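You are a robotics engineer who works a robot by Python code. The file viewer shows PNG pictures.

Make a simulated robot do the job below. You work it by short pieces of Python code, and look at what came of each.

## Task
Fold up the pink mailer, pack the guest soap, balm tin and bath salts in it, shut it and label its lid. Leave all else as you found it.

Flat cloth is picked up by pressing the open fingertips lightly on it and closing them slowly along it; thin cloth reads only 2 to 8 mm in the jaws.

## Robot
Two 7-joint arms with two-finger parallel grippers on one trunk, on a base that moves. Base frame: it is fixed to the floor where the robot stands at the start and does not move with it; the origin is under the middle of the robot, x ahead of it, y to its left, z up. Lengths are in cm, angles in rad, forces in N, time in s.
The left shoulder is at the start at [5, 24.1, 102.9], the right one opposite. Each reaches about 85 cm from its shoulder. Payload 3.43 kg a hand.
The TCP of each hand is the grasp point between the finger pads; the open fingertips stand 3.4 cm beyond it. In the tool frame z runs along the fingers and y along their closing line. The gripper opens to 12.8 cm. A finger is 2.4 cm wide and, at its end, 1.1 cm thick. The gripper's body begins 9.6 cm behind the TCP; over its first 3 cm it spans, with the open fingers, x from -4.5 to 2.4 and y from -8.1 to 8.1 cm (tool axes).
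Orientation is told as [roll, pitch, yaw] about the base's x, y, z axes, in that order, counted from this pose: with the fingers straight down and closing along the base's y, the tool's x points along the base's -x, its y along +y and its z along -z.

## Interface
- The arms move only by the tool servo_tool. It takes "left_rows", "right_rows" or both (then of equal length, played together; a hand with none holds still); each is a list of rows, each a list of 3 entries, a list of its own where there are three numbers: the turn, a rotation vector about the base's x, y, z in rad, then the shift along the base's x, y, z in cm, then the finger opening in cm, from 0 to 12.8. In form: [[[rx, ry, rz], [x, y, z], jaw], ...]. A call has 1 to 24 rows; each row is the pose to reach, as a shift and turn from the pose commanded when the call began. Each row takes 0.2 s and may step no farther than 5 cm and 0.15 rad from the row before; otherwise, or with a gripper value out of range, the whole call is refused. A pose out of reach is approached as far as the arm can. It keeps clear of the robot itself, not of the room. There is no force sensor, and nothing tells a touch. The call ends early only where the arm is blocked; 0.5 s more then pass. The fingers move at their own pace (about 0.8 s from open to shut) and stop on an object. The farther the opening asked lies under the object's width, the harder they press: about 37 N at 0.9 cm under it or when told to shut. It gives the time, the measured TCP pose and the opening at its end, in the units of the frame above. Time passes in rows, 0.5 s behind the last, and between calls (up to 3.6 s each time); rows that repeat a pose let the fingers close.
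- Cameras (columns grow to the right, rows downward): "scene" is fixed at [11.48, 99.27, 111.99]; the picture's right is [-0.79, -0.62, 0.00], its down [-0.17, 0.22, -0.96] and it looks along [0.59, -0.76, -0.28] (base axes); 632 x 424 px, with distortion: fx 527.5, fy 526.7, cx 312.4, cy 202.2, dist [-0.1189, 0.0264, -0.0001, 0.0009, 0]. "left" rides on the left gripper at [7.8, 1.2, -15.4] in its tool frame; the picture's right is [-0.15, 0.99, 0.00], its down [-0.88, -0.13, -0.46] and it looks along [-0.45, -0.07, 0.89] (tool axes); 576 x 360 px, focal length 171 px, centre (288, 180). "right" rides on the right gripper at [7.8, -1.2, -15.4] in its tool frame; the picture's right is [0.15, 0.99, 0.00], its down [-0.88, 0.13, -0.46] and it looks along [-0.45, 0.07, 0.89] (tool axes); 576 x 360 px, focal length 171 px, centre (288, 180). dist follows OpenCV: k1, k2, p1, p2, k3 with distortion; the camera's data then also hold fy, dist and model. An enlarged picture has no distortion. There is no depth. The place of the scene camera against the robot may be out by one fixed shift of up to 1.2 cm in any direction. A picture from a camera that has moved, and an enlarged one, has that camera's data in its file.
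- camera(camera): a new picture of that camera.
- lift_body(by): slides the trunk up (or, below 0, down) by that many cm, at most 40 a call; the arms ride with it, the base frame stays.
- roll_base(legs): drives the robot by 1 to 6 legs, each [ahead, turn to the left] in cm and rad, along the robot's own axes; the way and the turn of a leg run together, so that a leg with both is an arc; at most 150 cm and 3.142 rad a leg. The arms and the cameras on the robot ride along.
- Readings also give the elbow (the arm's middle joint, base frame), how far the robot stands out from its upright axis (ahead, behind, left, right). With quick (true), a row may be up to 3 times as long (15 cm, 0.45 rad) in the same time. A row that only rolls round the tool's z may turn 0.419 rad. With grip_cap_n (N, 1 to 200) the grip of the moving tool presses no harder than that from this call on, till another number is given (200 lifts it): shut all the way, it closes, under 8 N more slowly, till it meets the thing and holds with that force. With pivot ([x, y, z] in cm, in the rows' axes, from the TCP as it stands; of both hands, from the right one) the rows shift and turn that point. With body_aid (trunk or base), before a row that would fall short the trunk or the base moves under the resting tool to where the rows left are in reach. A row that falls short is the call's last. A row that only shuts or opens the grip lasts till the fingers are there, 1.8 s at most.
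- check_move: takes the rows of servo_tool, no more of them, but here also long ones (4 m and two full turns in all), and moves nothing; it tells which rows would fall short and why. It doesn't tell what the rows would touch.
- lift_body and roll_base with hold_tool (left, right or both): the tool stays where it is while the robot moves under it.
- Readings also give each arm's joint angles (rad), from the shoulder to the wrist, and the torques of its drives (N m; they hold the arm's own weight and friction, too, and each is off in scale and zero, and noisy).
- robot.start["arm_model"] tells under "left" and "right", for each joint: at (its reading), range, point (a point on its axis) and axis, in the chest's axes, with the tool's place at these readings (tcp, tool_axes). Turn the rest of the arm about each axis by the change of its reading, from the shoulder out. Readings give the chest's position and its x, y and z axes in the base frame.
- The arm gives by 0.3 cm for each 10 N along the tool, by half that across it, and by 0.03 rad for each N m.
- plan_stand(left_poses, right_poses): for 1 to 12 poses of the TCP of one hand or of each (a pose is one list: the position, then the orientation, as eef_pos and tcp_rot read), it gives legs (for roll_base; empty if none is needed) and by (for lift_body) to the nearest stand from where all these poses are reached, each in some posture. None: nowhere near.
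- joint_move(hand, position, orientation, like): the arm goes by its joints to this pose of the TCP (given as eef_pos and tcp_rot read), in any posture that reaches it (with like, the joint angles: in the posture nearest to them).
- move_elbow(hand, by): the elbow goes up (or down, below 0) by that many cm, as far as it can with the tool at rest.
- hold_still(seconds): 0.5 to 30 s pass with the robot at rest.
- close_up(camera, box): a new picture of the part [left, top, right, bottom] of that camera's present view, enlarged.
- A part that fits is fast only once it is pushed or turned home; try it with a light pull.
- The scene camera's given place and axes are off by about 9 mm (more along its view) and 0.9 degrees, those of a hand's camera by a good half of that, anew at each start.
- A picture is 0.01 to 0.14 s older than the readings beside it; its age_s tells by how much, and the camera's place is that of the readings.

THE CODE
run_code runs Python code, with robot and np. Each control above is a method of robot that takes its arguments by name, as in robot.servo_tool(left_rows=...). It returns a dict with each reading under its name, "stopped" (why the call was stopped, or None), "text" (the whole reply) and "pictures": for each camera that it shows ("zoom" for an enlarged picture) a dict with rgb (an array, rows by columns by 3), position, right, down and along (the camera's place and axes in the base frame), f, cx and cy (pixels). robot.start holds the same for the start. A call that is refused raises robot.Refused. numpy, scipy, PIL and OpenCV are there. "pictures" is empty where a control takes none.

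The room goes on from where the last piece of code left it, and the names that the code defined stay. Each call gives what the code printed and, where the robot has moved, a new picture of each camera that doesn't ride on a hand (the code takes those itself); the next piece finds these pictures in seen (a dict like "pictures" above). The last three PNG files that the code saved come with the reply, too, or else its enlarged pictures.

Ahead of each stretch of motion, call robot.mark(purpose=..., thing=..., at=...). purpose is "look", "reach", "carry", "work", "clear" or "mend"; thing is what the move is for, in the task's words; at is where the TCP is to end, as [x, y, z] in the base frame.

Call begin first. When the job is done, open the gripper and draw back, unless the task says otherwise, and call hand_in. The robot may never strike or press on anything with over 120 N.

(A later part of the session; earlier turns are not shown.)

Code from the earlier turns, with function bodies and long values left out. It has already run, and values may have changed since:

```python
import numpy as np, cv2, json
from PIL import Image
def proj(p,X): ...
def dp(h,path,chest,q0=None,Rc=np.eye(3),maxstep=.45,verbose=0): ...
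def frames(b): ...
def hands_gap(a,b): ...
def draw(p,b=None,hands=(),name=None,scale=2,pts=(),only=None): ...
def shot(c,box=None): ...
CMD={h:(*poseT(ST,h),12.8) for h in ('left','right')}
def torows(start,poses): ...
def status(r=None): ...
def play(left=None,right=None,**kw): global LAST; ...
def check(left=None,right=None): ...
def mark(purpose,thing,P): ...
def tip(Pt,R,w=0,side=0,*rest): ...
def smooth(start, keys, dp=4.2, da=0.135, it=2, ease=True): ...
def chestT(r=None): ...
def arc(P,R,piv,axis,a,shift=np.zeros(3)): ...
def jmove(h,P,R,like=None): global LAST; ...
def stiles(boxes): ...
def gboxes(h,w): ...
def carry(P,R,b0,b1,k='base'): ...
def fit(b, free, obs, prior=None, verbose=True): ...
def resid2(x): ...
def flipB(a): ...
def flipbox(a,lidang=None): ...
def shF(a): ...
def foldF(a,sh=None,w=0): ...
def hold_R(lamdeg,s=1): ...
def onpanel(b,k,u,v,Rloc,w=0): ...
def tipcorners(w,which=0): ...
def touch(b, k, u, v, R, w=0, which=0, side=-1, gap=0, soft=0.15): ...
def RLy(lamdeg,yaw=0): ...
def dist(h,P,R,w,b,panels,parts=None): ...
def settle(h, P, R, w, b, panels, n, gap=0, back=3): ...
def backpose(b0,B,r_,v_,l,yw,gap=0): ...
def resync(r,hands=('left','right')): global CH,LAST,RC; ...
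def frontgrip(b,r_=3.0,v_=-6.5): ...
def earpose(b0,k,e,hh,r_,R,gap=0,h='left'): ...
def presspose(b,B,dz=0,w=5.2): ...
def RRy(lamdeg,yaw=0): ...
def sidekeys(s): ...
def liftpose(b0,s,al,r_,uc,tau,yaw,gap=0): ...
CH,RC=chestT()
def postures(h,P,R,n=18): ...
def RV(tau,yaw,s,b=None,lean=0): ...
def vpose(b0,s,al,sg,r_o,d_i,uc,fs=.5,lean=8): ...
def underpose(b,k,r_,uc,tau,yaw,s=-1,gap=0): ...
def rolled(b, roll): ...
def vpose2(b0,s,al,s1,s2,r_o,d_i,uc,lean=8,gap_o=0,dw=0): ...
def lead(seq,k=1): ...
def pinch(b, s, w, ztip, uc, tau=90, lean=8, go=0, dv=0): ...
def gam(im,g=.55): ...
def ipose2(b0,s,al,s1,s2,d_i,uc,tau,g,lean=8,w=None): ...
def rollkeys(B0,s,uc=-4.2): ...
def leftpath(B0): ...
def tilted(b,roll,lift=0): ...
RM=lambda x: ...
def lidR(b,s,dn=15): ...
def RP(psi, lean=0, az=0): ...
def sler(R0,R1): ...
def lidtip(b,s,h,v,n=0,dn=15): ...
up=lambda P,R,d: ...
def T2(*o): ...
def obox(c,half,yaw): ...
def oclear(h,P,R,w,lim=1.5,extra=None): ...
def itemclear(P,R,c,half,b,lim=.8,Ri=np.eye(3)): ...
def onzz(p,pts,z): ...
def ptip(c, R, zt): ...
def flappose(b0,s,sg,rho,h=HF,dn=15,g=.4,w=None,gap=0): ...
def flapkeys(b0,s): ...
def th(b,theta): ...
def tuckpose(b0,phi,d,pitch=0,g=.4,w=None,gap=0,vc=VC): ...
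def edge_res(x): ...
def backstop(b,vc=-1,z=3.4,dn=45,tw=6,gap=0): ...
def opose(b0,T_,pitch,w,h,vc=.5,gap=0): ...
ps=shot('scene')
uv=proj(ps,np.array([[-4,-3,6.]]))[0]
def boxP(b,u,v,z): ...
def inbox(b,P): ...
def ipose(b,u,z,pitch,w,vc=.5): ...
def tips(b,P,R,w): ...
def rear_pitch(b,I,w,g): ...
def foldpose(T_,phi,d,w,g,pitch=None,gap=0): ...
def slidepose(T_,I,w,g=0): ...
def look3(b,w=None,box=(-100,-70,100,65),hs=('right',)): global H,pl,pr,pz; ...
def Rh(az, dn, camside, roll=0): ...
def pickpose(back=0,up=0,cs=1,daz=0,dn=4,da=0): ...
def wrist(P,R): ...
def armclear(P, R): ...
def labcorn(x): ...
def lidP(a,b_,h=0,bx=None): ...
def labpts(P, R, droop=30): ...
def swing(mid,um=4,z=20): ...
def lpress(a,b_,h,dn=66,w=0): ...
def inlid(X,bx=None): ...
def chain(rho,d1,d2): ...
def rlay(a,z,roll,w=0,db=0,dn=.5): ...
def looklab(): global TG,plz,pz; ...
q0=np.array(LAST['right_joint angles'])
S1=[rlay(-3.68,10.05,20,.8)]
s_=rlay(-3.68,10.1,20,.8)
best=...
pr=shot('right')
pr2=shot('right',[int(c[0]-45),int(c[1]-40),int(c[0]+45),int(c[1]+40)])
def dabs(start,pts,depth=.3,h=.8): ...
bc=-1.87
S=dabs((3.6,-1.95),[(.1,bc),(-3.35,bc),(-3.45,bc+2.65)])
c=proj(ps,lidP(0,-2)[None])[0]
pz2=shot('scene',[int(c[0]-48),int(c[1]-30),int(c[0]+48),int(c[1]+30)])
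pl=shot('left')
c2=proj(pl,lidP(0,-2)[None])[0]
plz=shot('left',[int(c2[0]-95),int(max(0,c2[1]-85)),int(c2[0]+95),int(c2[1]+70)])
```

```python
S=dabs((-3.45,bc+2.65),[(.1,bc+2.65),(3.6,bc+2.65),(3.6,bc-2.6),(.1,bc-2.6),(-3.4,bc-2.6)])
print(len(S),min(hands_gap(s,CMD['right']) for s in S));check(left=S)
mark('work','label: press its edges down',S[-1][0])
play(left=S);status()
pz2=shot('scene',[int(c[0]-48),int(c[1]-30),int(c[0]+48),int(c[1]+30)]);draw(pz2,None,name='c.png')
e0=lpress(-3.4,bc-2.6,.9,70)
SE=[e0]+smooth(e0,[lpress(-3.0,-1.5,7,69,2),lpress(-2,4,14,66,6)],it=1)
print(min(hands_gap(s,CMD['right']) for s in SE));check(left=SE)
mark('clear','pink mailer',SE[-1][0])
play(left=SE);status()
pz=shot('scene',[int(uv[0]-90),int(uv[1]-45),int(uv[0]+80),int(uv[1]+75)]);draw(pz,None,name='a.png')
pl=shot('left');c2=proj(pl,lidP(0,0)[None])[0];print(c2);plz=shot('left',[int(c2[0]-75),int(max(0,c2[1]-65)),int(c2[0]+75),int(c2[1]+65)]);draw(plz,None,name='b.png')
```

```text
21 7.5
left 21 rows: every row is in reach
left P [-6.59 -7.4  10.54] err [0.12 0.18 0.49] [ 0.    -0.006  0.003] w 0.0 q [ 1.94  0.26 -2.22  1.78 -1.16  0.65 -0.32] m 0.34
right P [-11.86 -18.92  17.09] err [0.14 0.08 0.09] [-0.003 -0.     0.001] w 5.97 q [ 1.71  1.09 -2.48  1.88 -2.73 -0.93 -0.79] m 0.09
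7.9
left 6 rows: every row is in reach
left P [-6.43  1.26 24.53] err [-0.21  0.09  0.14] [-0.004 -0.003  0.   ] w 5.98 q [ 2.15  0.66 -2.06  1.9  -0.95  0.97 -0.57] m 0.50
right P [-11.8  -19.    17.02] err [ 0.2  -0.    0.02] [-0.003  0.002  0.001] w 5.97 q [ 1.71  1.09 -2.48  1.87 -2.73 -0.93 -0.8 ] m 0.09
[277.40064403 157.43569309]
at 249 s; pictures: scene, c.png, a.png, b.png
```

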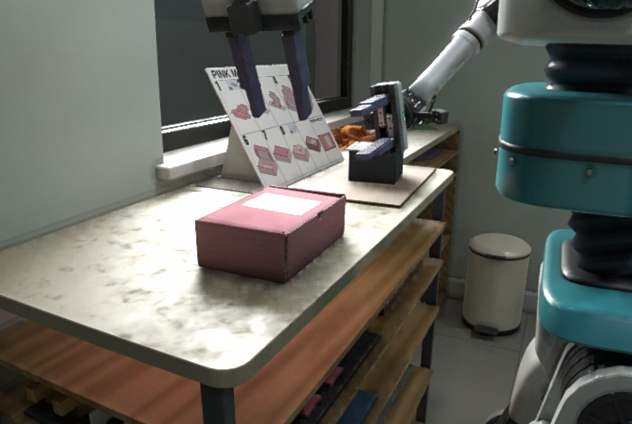

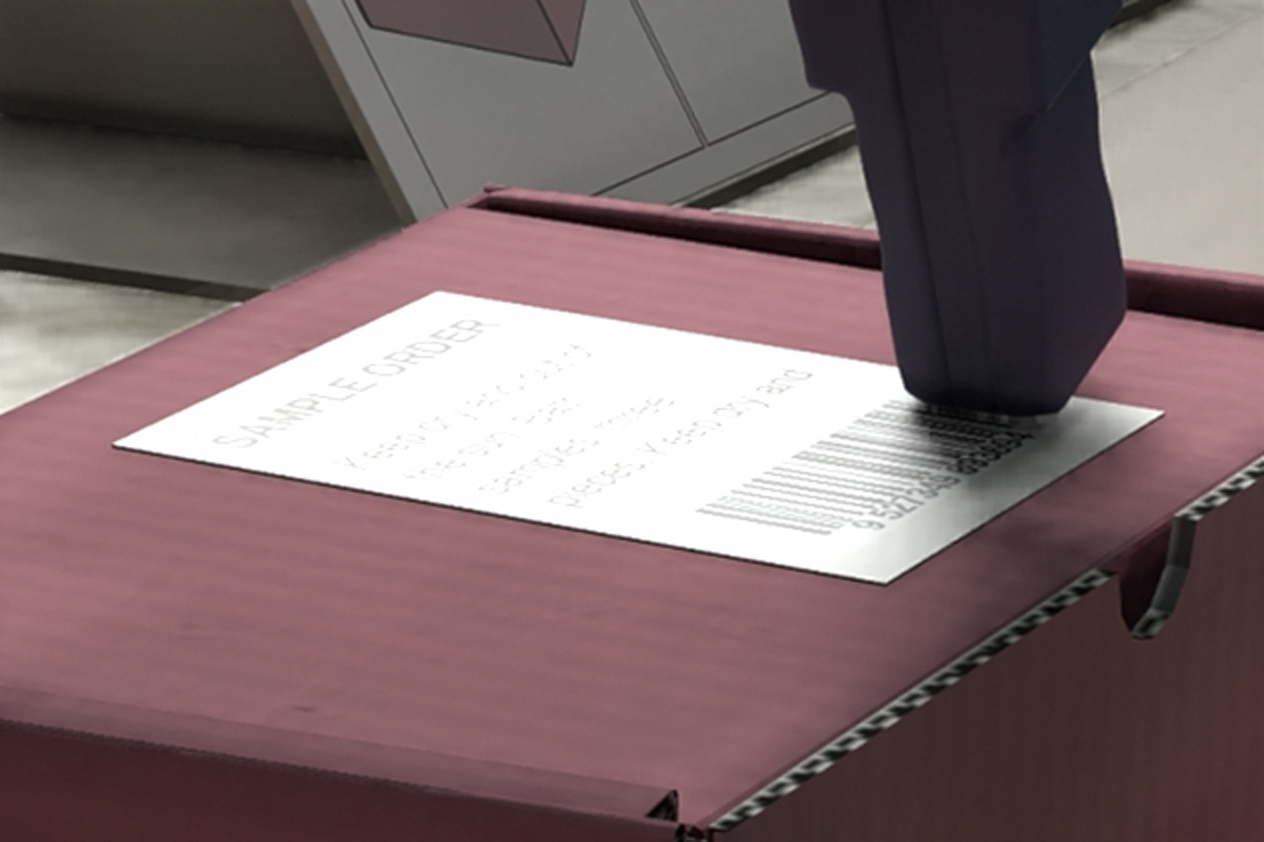

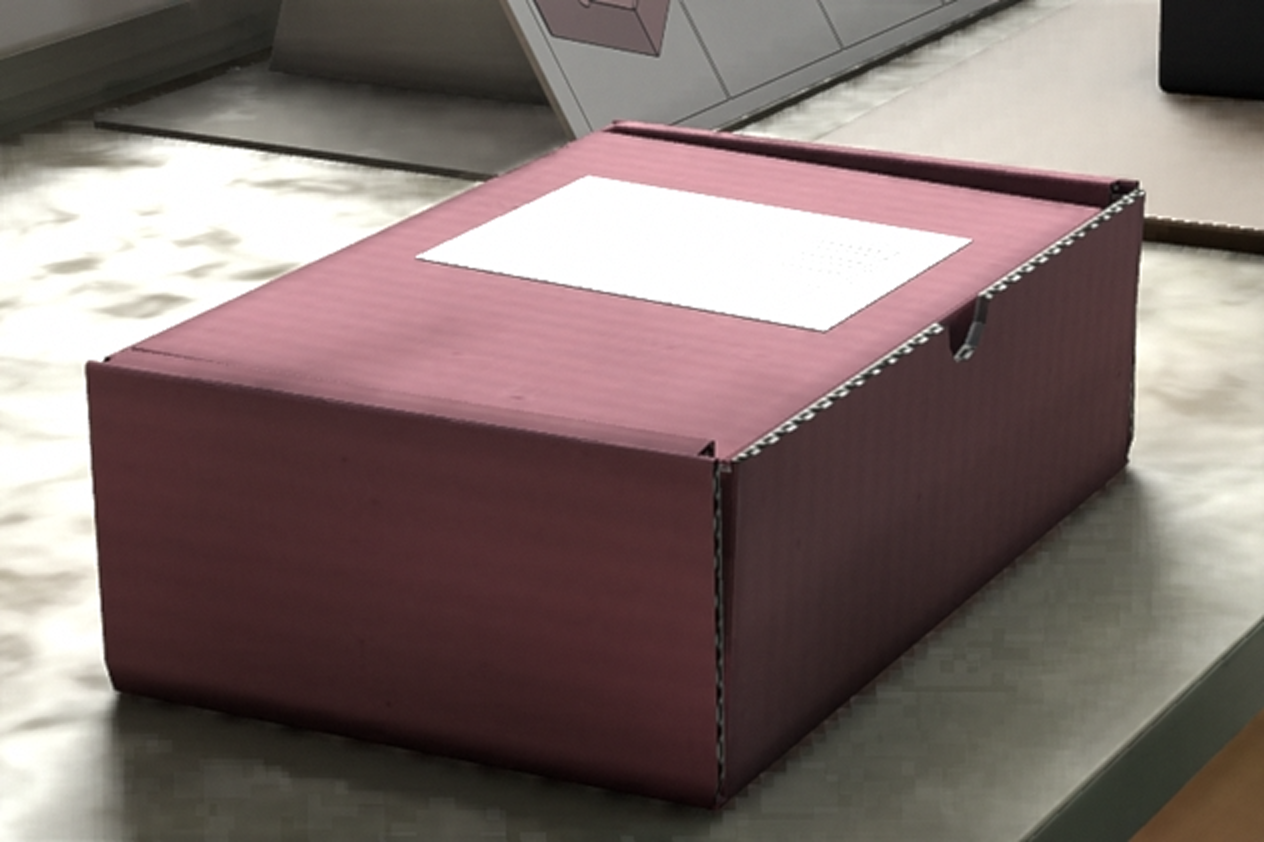

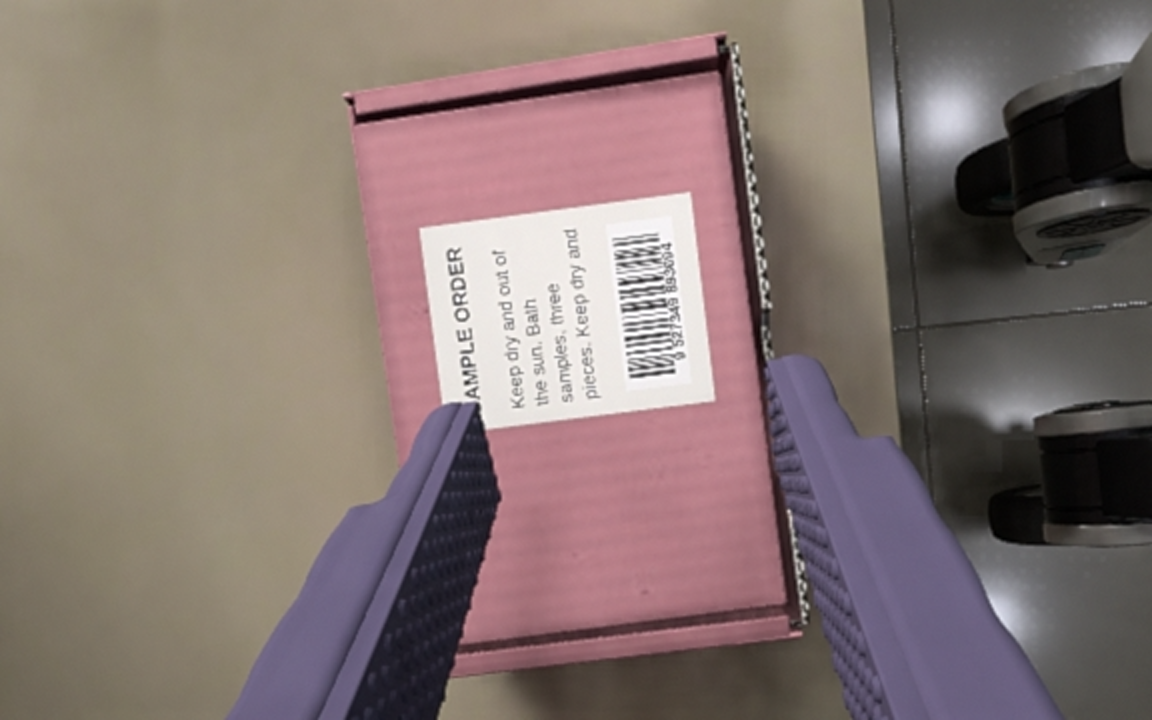

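```python
src=np.float32([(357,124),(721,70),(786,606)]);
def onlid(p,px):
    X=onzz(p,[px],6.9)[0]
    for _ in range(3):X=onzz(p,[px],lidP(*inlid(X)[:2])[2])[0]
    return inlid(X)[:2]
for n,px in [('lid back right',(357,124)),('lid front right',(721,70)),('lid front left',(786,606)),('label back right',(419,228)),('label front right',(690,192)),('label front left',(715,401))]:print(n,onlid(plz,px))
a=np.asarray(robot.start['pictures']['scene']['rgb']).astype(np.uint8);b_=np.asarray(shot('scene')['rgb']).astype(np.uint8)
Image.fromarray(np.vstack([cv2.resize(x[40:330,120:500],None,fx=2.4,fy=2.4,interpolation=cv2.INTER_CUBIC) for x in (a,b_)])).save('a.png')
pz3=shot('scene',[int(uv[0]-90),int(uv[1]-45),int(uv[0]+80),int(uv[1]+75)]);draw(pz3,None,name='b.png')
```

```text
lid back right [ 6.83 -9.65]
lid front right [-6.55 -9.69]
lid front left [-6.42  9.93]
label back right [ 5.11 -5.62]
label front right [-4.88 -5.54]
label front left [-4.8   2.09]
at 249 s; pictures: a.png, b.png
```

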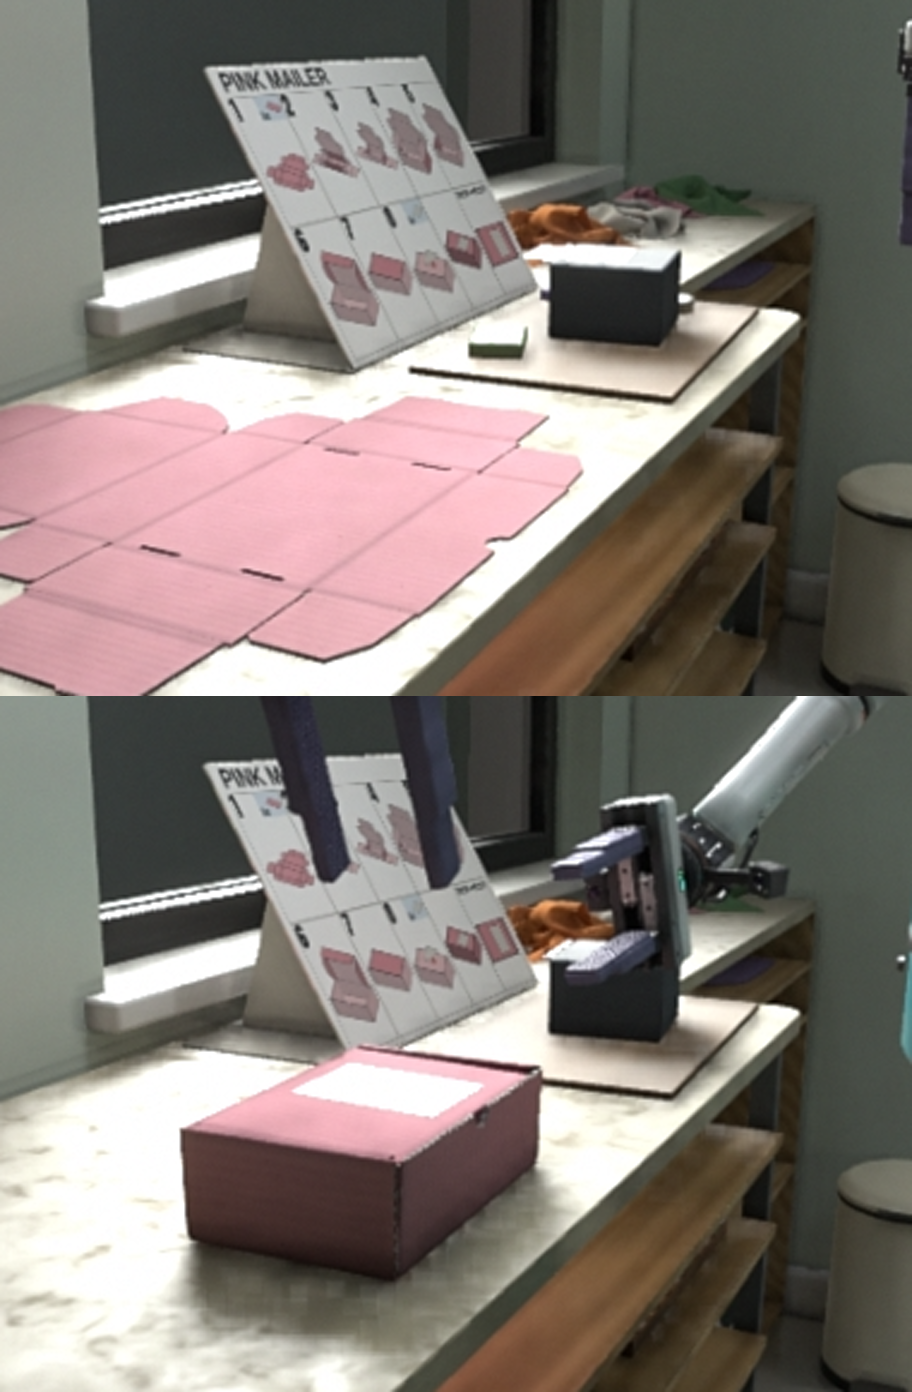

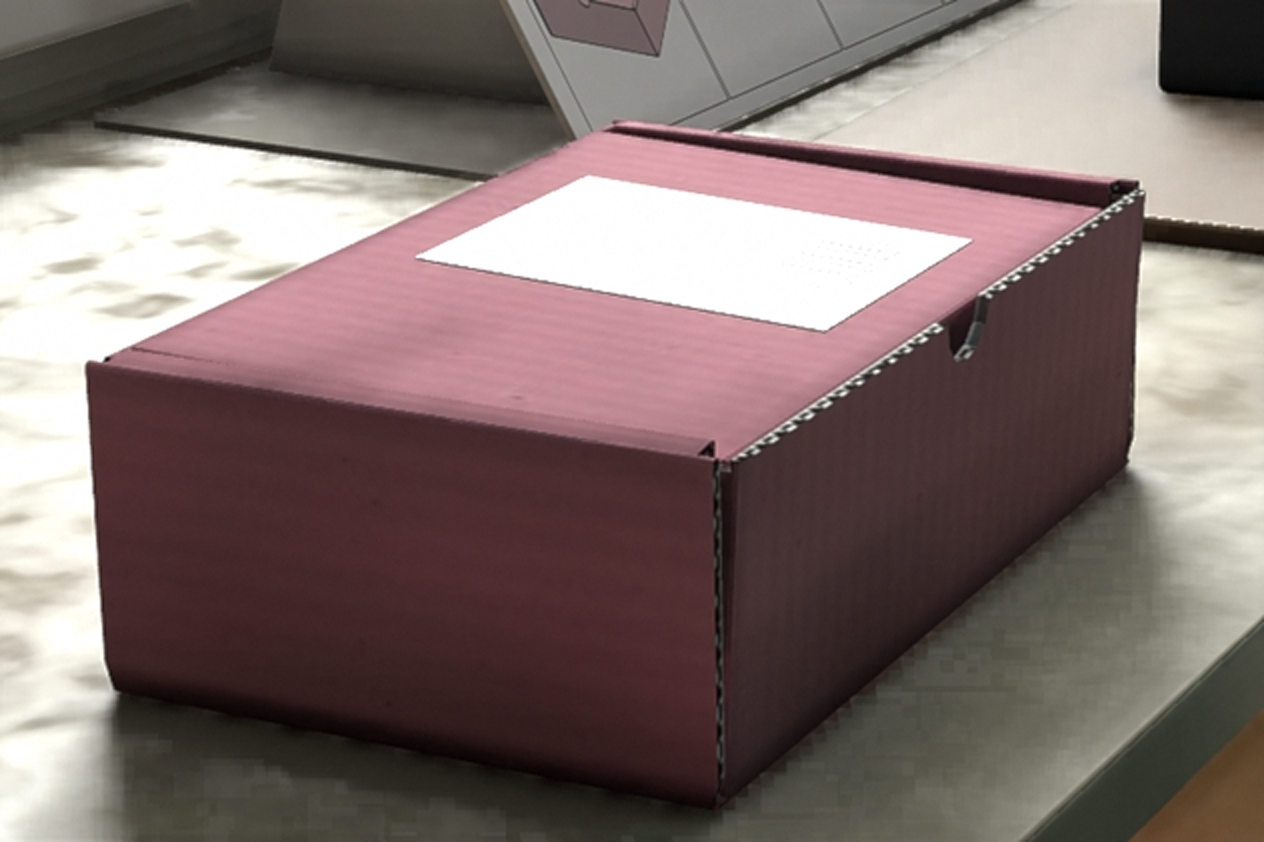

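Request:
hand_in()

```text
Handed in.
```

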